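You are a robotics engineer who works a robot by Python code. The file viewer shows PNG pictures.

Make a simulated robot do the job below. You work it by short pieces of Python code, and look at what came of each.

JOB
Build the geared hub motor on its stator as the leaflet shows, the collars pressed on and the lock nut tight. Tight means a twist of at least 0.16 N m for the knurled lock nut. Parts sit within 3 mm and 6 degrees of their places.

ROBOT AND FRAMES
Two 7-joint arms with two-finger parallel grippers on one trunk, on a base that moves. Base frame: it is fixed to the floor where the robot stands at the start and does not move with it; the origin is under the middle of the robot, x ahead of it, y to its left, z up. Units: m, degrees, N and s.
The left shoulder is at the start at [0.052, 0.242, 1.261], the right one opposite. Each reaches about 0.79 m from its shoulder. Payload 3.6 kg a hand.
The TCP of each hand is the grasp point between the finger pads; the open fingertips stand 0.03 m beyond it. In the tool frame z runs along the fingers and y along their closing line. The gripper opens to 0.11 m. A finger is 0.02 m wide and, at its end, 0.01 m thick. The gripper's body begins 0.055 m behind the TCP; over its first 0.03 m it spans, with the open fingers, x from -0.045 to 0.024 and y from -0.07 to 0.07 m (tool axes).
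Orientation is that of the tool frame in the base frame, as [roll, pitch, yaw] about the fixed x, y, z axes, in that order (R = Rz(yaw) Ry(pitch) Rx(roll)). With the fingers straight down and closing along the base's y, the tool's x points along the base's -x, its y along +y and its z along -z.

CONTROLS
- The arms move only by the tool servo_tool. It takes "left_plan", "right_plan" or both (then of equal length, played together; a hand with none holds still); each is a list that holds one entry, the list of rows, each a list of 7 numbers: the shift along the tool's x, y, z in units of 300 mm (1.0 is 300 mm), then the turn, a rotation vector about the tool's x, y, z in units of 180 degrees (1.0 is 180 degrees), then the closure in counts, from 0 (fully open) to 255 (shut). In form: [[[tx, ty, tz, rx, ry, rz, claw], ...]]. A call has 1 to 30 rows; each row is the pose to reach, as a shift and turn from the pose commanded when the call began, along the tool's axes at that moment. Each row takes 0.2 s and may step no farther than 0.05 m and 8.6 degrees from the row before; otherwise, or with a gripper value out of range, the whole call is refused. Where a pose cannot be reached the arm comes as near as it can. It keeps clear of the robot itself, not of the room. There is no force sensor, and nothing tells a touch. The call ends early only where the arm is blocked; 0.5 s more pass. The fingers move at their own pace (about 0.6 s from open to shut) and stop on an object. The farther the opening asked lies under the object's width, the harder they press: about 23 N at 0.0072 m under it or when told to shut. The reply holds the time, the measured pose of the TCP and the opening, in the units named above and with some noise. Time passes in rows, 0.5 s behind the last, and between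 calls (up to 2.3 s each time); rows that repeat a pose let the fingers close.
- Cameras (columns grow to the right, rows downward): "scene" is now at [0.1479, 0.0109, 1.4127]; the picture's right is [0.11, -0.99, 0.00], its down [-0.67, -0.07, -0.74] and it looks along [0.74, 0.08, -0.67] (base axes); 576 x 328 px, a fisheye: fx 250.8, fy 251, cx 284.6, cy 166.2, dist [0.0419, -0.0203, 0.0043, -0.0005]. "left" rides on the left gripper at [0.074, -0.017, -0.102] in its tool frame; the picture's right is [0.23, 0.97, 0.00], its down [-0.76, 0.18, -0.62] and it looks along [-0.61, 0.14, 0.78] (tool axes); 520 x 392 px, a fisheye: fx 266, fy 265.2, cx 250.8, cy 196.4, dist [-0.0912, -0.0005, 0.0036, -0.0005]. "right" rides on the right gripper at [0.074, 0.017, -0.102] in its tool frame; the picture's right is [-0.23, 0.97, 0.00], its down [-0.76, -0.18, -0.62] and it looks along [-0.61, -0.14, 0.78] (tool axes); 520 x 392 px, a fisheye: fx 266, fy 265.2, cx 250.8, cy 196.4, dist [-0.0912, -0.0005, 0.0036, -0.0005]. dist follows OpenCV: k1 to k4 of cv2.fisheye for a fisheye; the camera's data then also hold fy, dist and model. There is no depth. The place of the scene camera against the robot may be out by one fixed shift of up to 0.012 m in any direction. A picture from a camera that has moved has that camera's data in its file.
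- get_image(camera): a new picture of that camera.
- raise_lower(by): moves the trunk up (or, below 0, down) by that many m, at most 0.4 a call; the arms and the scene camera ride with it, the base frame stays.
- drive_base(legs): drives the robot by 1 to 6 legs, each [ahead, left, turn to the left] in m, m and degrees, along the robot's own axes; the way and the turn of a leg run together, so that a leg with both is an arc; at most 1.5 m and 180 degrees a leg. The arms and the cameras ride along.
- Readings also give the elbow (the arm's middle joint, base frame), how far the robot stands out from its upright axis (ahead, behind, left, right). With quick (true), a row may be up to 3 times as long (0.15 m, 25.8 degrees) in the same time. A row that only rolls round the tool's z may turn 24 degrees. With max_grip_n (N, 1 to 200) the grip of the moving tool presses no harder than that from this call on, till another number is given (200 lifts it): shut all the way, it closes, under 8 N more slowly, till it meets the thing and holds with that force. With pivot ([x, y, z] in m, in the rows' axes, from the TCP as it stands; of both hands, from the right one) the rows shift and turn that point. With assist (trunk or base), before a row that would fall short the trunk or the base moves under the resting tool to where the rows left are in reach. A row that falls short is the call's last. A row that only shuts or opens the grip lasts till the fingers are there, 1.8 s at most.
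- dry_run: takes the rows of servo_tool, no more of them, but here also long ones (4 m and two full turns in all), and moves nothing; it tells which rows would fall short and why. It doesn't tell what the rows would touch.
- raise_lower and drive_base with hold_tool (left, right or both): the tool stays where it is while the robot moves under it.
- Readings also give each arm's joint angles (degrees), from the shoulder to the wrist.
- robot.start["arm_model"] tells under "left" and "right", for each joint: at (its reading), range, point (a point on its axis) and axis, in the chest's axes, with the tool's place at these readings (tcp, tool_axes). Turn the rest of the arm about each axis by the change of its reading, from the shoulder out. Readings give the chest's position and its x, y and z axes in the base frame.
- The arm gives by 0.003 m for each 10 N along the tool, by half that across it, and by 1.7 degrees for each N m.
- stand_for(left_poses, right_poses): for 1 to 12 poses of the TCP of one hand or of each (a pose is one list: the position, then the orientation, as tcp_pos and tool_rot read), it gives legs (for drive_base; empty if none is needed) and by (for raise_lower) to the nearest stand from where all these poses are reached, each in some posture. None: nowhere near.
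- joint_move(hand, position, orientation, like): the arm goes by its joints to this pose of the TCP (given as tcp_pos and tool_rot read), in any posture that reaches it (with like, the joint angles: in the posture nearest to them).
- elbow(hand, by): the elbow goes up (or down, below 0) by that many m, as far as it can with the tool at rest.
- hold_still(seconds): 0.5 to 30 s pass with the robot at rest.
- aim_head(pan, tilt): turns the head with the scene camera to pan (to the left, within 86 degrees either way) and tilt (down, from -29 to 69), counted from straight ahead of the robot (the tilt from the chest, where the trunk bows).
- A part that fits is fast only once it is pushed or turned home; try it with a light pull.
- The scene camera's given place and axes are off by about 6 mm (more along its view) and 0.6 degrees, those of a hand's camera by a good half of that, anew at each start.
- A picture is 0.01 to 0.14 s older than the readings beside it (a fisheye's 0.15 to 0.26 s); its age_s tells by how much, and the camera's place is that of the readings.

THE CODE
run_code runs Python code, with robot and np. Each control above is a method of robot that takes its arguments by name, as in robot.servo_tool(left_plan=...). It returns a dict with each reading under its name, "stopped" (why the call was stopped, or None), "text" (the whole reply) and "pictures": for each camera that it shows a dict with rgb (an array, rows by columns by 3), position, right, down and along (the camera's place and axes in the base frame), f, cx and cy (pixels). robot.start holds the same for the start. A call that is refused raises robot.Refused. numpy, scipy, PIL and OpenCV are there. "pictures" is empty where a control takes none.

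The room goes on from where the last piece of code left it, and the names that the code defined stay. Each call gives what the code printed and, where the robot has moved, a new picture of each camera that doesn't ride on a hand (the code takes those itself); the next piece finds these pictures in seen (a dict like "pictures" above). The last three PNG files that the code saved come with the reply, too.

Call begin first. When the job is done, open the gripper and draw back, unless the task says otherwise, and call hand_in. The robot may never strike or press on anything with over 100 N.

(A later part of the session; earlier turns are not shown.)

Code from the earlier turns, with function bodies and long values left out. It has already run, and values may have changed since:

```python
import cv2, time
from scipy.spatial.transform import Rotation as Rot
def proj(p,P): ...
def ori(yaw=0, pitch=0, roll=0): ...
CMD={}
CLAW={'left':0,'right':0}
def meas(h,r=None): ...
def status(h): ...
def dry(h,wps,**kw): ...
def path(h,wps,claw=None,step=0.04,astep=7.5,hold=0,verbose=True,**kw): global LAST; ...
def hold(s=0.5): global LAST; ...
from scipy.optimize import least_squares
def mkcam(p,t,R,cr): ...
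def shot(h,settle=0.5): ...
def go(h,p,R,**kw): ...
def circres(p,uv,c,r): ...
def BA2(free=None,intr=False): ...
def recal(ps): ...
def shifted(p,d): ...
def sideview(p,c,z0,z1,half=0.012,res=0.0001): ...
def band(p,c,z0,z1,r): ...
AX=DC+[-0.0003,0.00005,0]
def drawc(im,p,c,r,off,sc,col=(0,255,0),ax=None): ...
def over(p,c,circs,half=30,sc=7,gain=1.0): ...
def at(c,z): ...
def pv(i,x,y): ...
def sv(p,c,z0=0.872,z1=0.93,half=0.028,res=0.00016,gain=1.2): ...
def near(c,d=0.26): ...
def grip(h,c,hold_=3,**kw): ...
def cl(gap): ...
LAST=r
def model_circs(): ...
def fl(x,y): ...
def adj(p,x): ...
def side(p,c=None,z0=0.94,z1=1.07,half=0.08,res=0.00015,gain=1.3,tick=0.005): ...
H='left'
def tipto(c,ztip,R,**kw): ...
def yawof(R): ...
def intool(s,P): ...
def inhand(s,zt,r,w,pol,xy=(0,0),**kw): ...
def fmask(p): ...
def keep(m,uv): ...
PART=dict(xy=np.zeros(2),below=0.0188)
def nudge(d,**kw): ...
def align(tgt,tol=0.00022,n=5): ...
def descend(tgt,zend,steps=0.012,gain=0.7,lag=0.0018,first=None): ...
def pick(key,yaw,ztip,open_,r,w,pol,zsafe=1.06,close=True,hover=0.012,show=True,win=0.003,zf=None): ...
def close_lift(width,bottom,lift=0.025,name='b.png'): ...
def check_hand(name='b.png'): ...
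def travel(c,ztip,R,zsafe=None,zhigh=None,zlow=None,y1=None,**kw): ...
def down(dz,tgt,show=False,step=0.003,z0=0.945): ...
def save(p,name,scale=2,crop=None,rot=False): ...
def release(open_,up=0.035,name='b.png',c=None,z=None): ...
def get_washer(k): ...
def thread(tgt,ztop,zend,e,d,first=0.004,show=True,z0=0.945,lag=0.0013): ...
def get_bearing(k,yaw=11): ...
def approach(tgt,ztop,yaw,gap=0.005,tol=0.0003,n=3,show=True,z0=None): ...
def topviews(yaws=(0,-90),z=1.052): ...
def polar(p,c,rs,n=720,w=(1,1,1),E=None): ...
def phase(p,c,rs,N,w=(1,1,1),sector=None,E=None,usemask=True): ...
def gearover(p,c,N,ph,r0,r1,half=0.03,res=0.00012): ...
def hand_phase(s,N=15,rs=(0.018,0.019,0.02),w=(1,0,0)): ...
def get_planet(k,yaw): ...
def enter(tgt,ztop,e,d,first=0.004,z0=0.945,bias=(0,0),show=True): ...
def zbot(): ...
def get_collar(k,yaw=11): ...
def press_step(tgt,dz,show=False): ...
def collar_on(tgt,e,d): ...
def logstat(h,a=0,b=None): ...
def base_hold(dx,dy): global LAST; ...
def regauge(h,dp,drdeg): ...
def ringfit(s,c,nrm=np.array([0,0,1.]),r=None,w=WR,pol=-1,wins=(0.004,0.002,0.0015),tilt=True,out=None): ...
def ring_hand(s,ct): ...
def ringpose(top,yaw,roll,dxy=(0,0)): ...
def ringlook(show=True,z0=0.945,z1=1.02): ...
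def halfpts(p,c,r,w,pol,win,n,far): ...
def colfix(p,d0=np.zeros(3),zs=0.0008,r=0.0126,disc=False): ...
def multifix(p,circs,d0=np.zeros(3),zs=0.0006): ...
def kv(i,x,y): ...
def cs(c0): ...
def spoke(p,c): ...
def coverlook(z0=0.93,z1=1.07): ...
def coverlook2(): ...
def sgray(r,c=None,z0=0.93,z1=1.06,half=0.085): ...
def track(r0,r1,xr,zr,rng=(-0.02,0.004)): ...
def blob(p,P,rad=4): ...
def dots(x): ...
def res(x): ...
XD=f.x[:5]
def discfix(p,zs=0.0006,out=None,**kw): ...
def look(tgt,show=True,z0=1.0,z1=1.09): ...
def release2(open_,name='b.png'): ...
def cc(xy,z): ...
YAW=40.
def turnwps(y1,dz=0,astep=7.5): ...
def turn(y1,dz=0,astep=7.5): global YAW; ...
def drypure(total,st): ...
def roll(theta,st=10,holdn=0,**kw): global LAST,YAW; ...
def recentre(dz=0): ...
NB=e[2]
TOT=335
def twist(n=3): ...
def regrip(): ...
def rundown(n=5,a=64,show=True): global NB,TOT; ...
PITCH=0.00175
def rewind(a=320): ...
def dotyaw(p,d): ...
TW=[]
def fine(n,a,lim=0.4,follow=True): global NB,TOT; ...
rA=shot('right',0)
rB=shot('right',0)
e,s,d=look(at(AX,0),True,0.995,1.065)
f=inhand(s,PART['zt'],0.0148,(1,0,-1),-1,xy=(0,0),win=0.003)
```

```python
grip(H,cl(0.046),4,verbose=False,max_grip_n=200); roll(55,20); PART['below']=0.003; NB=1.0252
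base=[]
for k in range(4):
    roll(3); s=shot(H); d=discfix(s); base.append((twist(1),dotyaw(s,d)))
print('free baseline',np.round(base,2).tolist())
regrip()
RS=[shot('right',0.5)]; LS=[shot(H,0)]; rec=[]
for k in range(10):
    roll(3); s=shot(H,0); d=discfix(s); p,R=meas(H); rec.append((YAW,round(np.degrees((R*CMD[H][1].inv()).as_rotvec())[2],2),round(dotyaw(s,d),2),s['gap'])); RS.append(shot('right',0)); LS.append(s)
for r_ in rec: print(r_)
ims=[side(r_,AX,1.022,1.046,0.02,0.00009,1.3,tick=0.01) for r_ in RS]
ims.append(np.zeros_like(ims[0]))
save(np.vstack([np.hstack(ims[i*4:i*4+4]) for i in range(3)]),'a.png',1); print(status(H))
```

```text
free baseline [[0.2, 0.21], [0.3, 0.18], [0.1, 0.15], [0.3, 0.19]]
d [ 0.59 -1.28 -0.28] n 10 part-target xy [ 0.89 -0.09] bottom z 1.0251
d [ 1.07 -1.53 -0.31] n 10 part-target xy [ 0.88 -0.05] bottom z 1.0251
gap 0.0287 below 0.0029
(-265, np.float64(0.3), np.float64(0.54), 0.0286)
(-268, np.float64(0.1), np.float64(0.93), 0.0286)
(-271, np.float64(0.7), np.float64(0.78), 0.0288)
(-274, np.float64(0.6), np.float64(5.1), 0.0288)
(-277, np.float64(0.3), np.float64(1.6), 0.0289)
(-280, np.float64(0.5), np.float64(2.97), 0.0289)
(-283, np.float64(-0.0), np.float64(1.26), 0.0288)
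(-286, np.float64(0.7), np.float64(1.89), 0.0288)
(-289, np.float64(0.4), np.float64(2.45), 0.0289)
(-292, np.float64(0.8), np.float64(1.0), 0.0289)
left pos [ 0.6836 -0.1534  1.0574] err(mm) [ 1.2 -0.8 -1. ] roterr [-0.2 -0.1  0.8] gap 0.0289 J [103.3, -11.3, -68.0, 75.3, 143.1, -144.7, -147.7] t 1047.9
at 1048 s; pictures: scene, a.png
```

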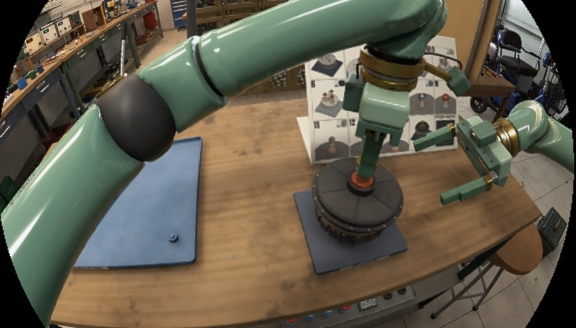

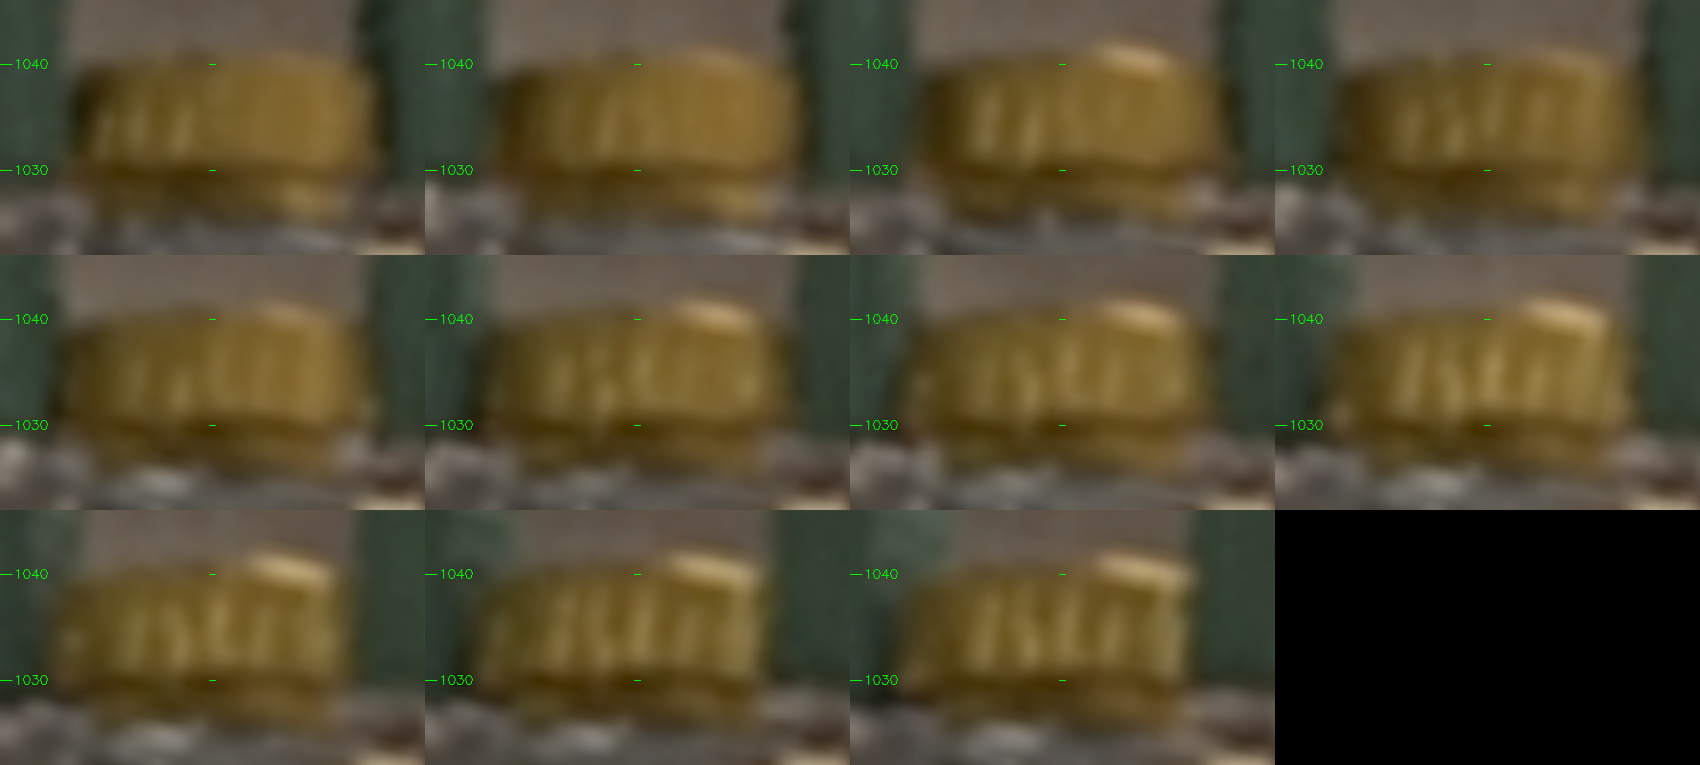

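```python
def yawmeas(n=3):
    v=[];w=[]
    for i in range(n):
        s=shot(H); d=discfix(s); v.append(dotyaw(s,d)); p,R=meas(H); w.append(np.degrees((R*CMD[H][1].inv()).as_rotvec())[2])
    return np.median(v),np.mean(w)
def claw_only(c,n=4):
    global LAST
    LAST=robot.servo_tool(left_plan=[[[0,0,0,0,0,0,float(c)]]*n]); CLAW[H]=c
a=yawmeas(); claw_only(cl(0.046)); b=yawmeas(); print('held',np.round(a,2),'free',np.round(b,2),'N m',np.round((np.array(a)-np.array(b))/1.7,2))
roll(-280,20); PART['below']=0.003; NB=1.0252; regrip()
for k in range(3):
    rec=[]
    for j in range(4):
        roll(2.0,st=1); a=yawmeas(1); rec.append(np.round(a,2).tolist())
    a=yawmeas(2); claw_only(cl(0.046)); b=yawmeas(2)
    print(YAW,rec,'held',np.round(a,2),'free',np.round(b,2),'N m',np.round((np.array(a)-np.array(b))/1.7,2))
    claw_only(cl(0.034),2); claw_only(255,4)
print(status(H))
```

```text
held [0.78 0.7 ] free [0.21 0.2 ] N m [0.34 0.29]
d [-0.4  -0.54  0.05] n 9 part-target xy [-0.09  0.65] bottom z 1.0255
d [-0.44 -1.23 -0.45] n 9 part-target xy [ 0.36 -0.49] bottom z 1.0249
gap 0.0285 below 0.0027
-20.0 [[0.16, 0.2], [0.43, 0.4], [0.45, 0.4], [0.47, 0.4]] held [0.43 0.4 ] free [-0.07 -0.1 ] N m [0.29 0.29]
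-28.0 [[0.53, 0.6], [0.42, 0.5], [0.4, 0.4], [0.35, 0.2]] held [0.34 0.2 ] free [-0.17 -0.2 ] N m [0.3  0.24]
-36.0 [[0.25, 0.2], [0.5, 0.5], [0.21, 0.2], [0.21, 0.1]] held [0.17 0.1 ] free [0.18 0.1 ] N m [-0.  0.]
left pos [ 0.6829 -0.1553  1.0562] err(mm) [-0.1 -1.6 -2.2] roterr [0.2 0.2 0.1] gap 0.0291 J [124.4, -8.5, -95.3, 74.5, 148.3, -106.8, 79.5] t 1089.0
at 1089 s; pictures: scene
```

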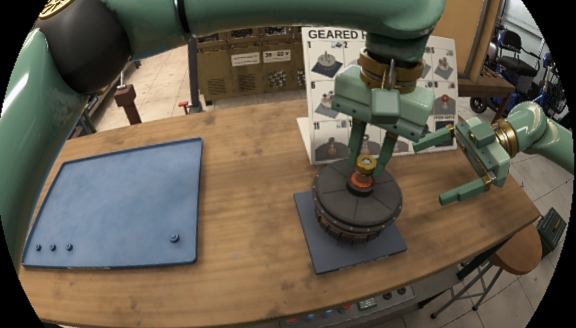

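```python
for k in range(3):
    rec=[]
    for j in range(6):
        roll(1.5,st=1); a=yawmeas(1); rec.append(np.round(a,2).tolist())
        if a[0]>0.5 and j>=1: break
    a=yawmeas(2); claw_only(cl(0.046)); b=yawmeas(2)
    print(YAW,rec,'held',np.round(a,2),'free',np.round(b,2),'N m',np.round((np.array(a)-np.array(b))/1.7,2))
    claw_only(cl(0.034),2); claw_only(255,4)
r0=shot('right'); e,s,d=look(at(AX,0),False)
nudge([0,0,0.002],step=0.001); e,s,d=look(at(AX,0),True,0.995,1.065); r1=shot('right',0)
print('finger/nut',track(r0,r1,(-0.02,0.02),(1.024,1.042),rng=(-0.003,0.004)),'cover',track(r0,r1,(-0.06,0.06),(0.955,0.985),rng=(-0.003,0.003)))
nudge([0,0,-0.002],step=0.001)
```

```text
-45.0 [[0.2, 0.2], [0.25, 0.2], [0.39, 0.3], [0.25, 0.2], [0.44, 0.5], [0.37, 0.4]] held [0.34 0.4 ] free [-0.16 -0.2 ] N m [0.3  0.35]
-49.5 [[0.47, 0.4], [0.3, 0.3], [0.71, 0.6]] held [0.7 0.6] free [ 0.01 -0.  ] N m [0.4  0.35]
-58.5 [[0.31, 0.3], [0.31, 0.2], [0.47, 0.4], [0.48, 0.3], [0.42, 0.4], [0.53, 0.4]] held [0.48 0.4 ] free [-0.07 -0.2 ] N m [0.32 0.35]
d [-0.13 -0.82 -0.49] n 8 part-target xy [ 0.86 -0.21] bottom z 1.0252
d [-0.08 -0.82 -2.46] n 9 part-target xy [ 0.91 -0.21] bottom z 1.0252
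finger/nut (-0.12, 0.0, 0.98) cover (-0.12, 0.0, 1.0)
at 1126 s; pictures: scene, a.png
```

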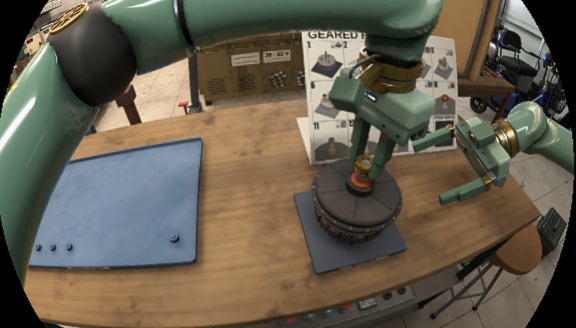

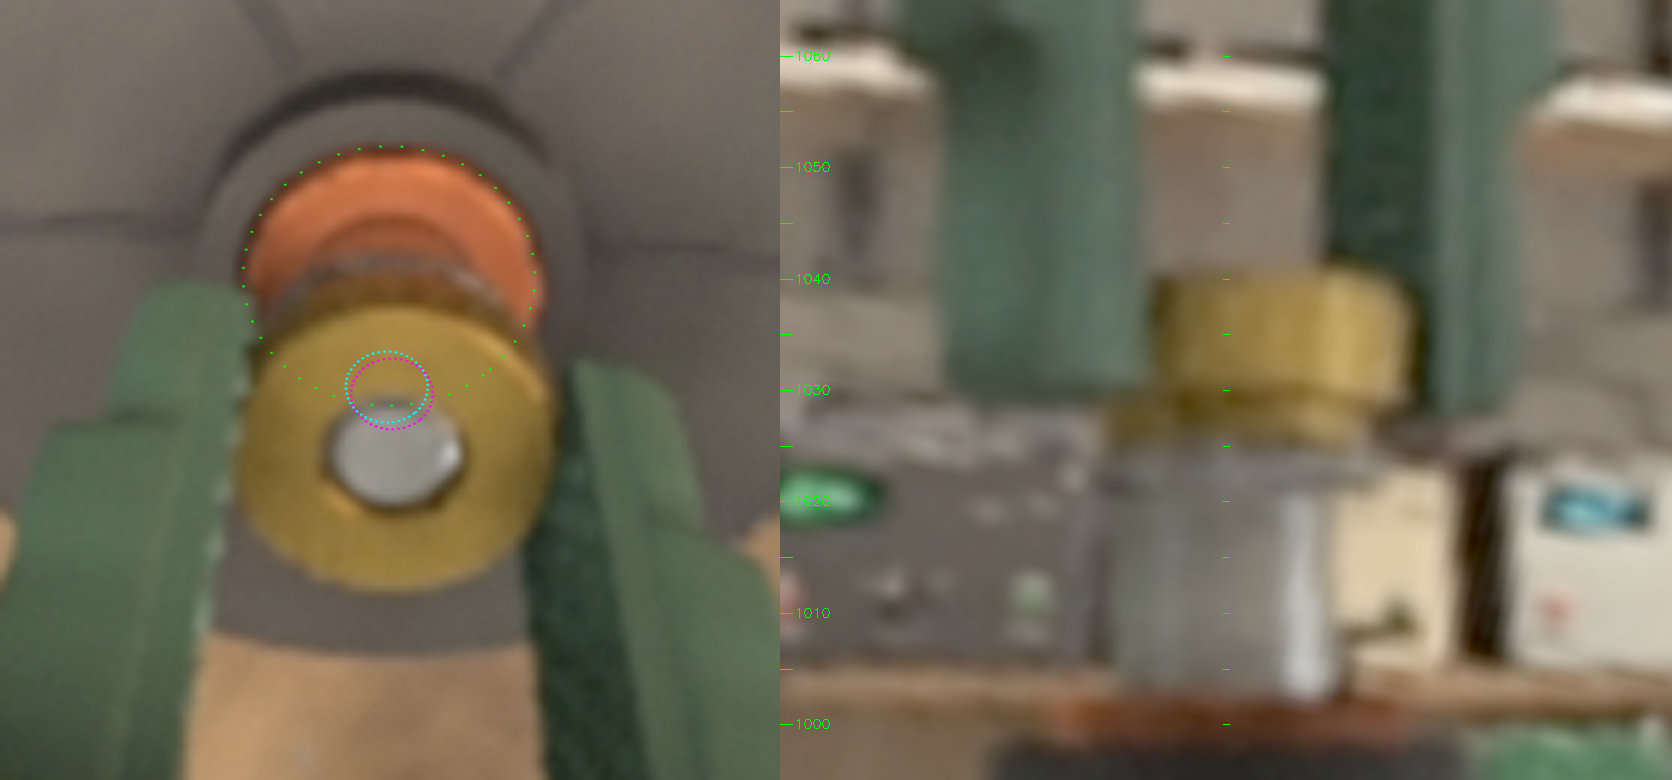

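```python
rec=[]
for j in range(6):
    roll(1.5,st=1); a=yawmeas(1); rec.append(np.round(a,2).tolist())
    if a[0]>0.42 and j>=1: break
a=yawmeas(2); claw_only(cl(0.055)); b=yawmeas(2)
print(YAW,rec,'N m',np.round((np.array(a)-np.array(b))/1.7,2))
nudge([0,0,0.012],step=0.004); nudge([0,0,0.04],step=0.015); PART['below']=0
roll(YAW,15); print(YAW,status(H))
s=shot(H); sf=shifted(s,discfix(s)); r=shot('right',0)
save(over(sf,at(AX,0.99),[],130,4,1.3),'a.png',1)
save(side(r,AX,0.87,1.06,0.125,0.0002,1.6),'b.png',1)
```

```text
-61.5 [[0.61, 0.5], [0.56, 0.6]] N m [0.31 0.35]
0.0 left pos [ 0.6838 -0.1539  1.1106] err(mm) [ 0.8 -0.2  0.2] roterr [-0.1 -0.2  0.2] gap 0.0546 J [130.8, -9.3, -94.1, 69.2, 156.8, -112.5, 115.0] t 1134.4
at 1135 s; pictures: scene, a.png, b.png
```

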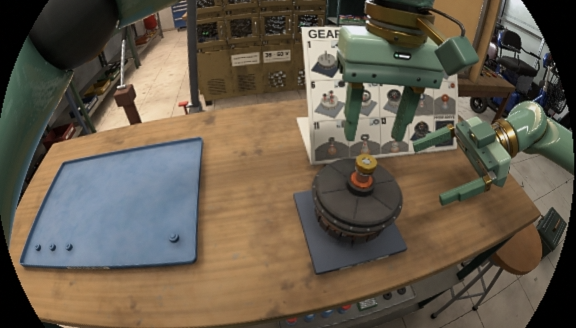

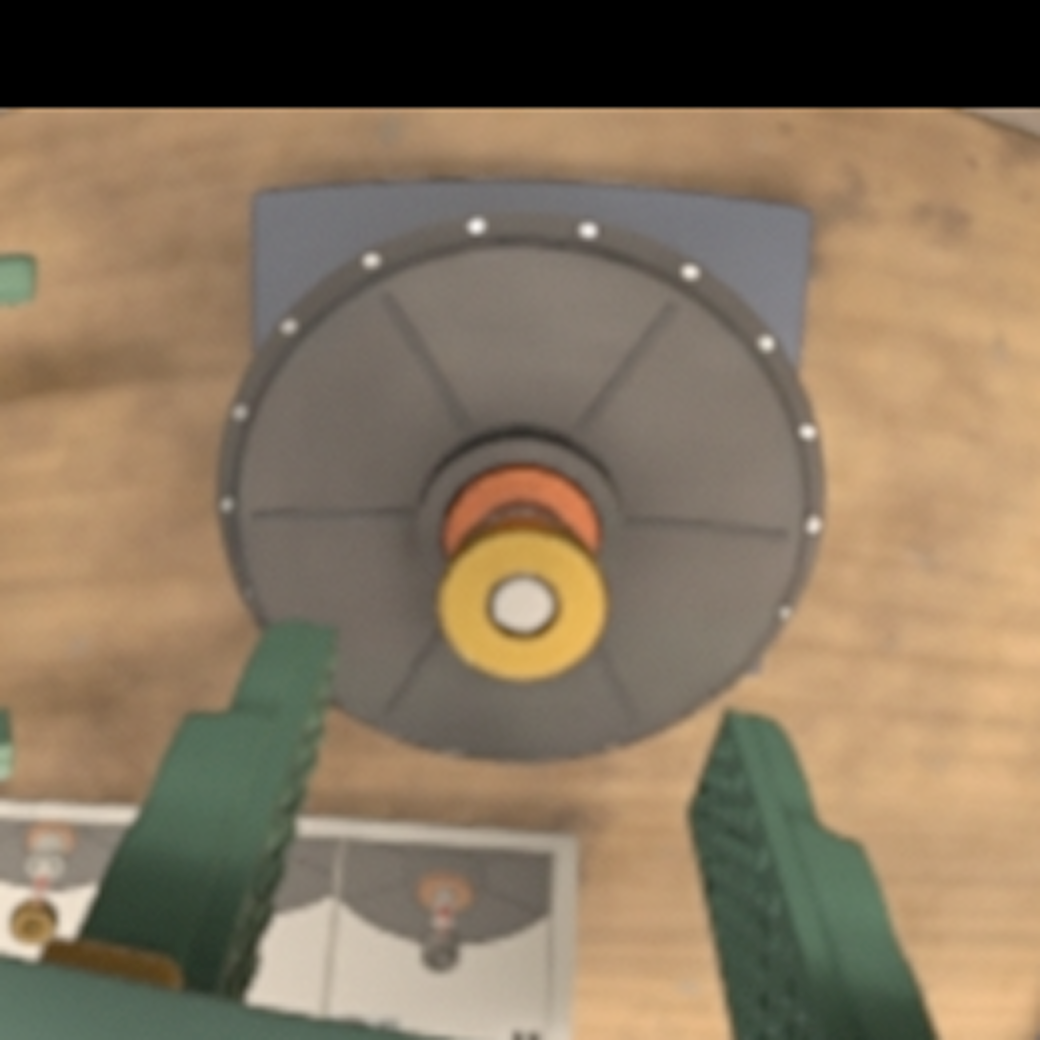

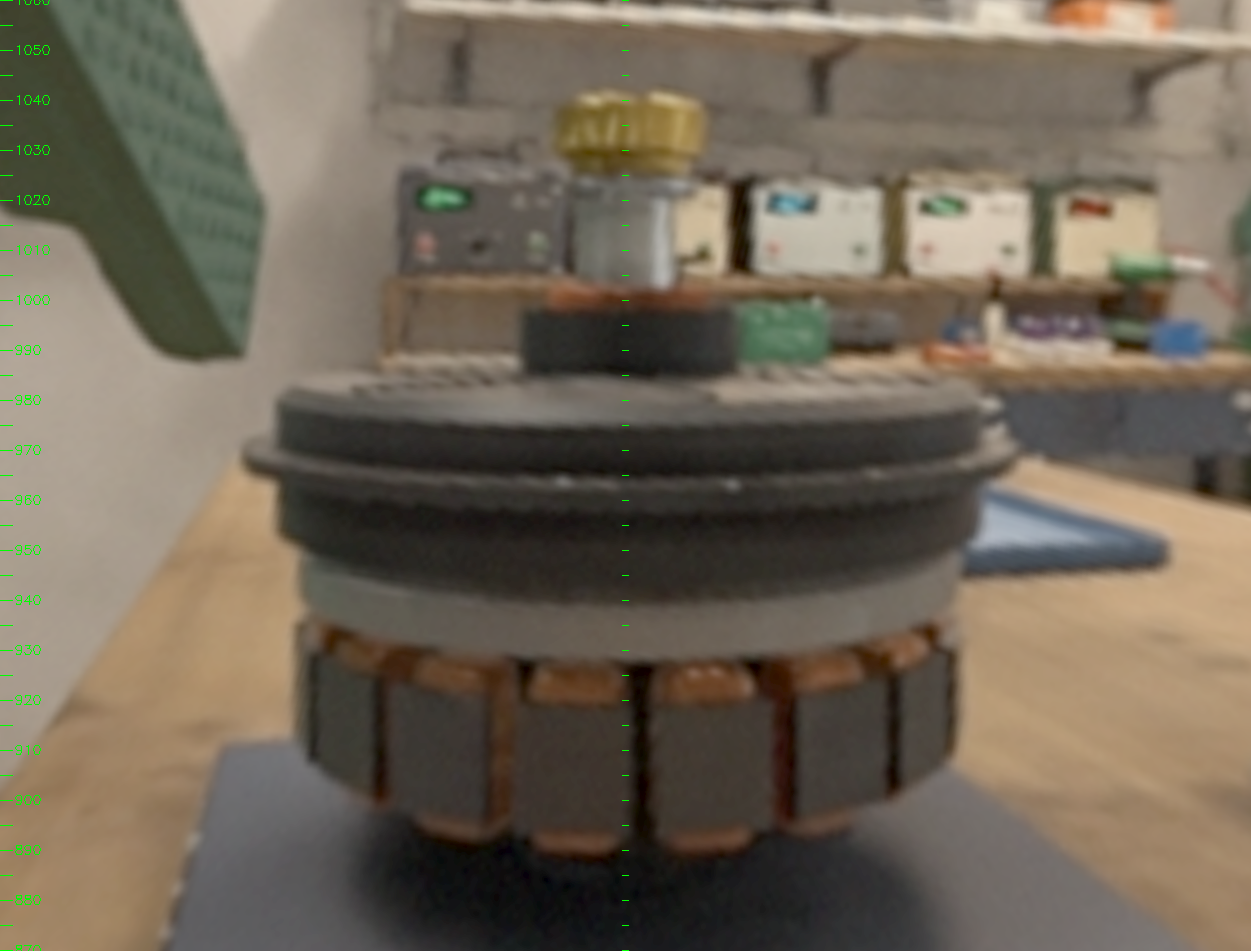

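```python
print(go(H,np.array([0.64,0.05,1.16]),ori(0),claw=0)); print(go(H,np.array([0.60,0.22,1.14]),ori(0)))
pR,RR=CMD['right']
print(go('right',pR+np.array([-0.02,-0.06,0.05]),RR)); print(go('right',np.array([0.60,-0.40,1.12]),RR))
hold(1.0)
p=robot.get_image(camera='scene')['pictures']['scene']
save(cv2.resize(p['rgb'][20:290,280:480],None,fx=4,fy=4,interpolation=cv2.INTER_CUBIC),'a.png',1)
import os; print([f for f in os.listdir('.') if f.endswith('.png')])
```

```text
skip [0.64 0.05 1.16] left hand would fall short: row 2 (row 2: joint 5 at its end (1 is at the shoulder); short by 0.021 m and 0.0 degrees; another posture of the arm reaches the last pose; with assist the robot looks for
False
skip [0.6  0.22 1.14] left hand would fall short: row 2 (row 2: joint 5 at its end (1 is at the shoulder); short by 0.068 m and 0.0 degrees; another posture of the arm reaches the last pose; with assist the robot looks for
False
right pos [ 0.6753 -0.3573  1.0655] err(mm) [0.3 2.7 0.5] roterr [ 0.1 -0.1 -0.2] gap 0.1101 J [125.7, 83.8, -111.5, 102.9, -52.8, 88.6, 74.7] t 1136.0
True
right pos [ 0.6005 -0.3981  1.1208] err(mm) [0.5 1.9 0.8] roterr [ 0.  -0.1 -0.1] gap 0.1101 J [131.6, 97.1, -101.6, 108.7, -61.9, 106.7, 78.0] t 1137.1
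True
['l1.png', 's0.png', 'a.png', 'c.png', 'scene.png', 's1.png', 'l0.png', 'left.png', 'b.png', 'right.png']
at 1138 s; pictures: scene, a.png
```

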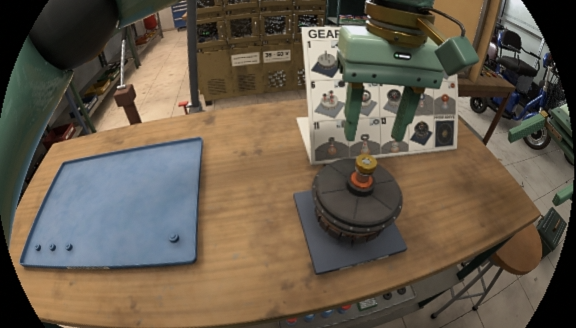

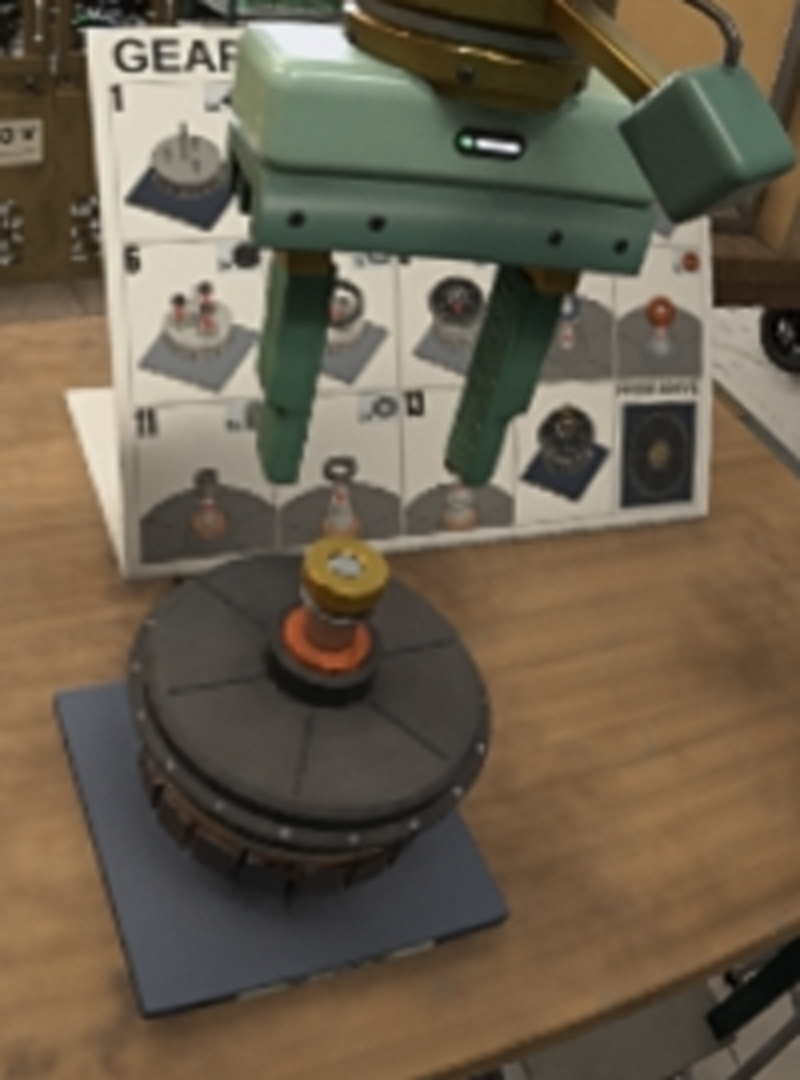

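```python
w=[(np.array([0.70,-0.01,1.105]),ori(0)),(np.array([0.70,0.14,1.05]),ori(0)),(np.array([0.69,0.26,1.04]),ori(0))]
t=dry(H,w); print(t[:200])
if 'every row' in t:
    path(H,w); grip(H,0,4)
hold(1.0)
p=robot.get_image(camera='scene')['pictures']['scene']
save(cv2.resize(p['rgb'][20:290,280:480],None,fx=4,fy=4,interpolation=cv2.INTER_CUBIC),'a.png',1)
```

```text
every row is in reach
left pos [0.6908 0.2594 1.0402] err(mm) [ 0.8 -0.6  0.2] roterr [-0.1  0.1  0. ] gap 0.0546 J [125.5, 62.6, -99.8, 113.9, 144.7, -118.3, 91.0] t 1141.0
left pos [0.6907 0.2595 1.0403] err(mm) [ 0.7 -0.5  0.3] roterr [-0.   0.2  0. ] gap 0.1098 J [125.6, 62.5, -99.8, 113.8, 144.8, -118.4, 91.1] t 1142.6
at 1144 s; pictures: scene, a.png
```

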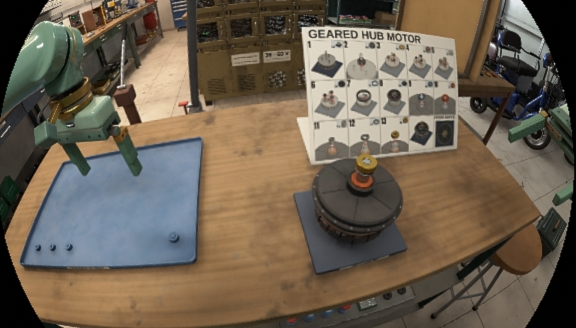

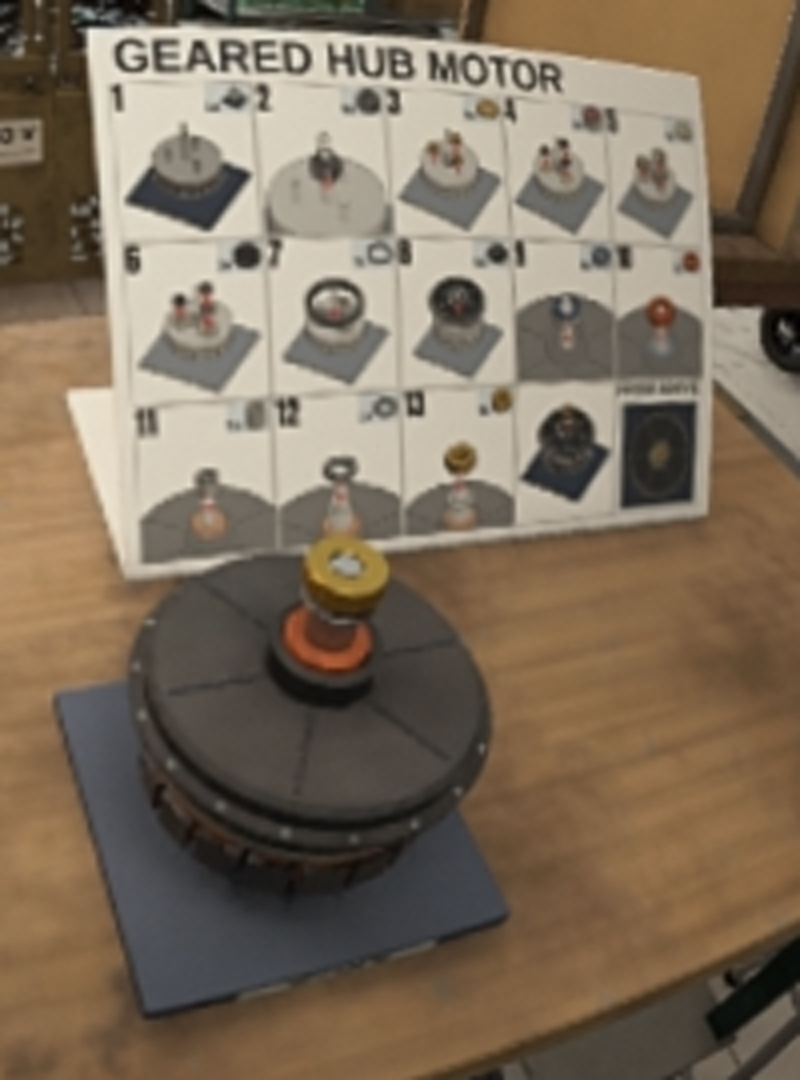

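Request:
hand_in()

```text
Handed in.
```

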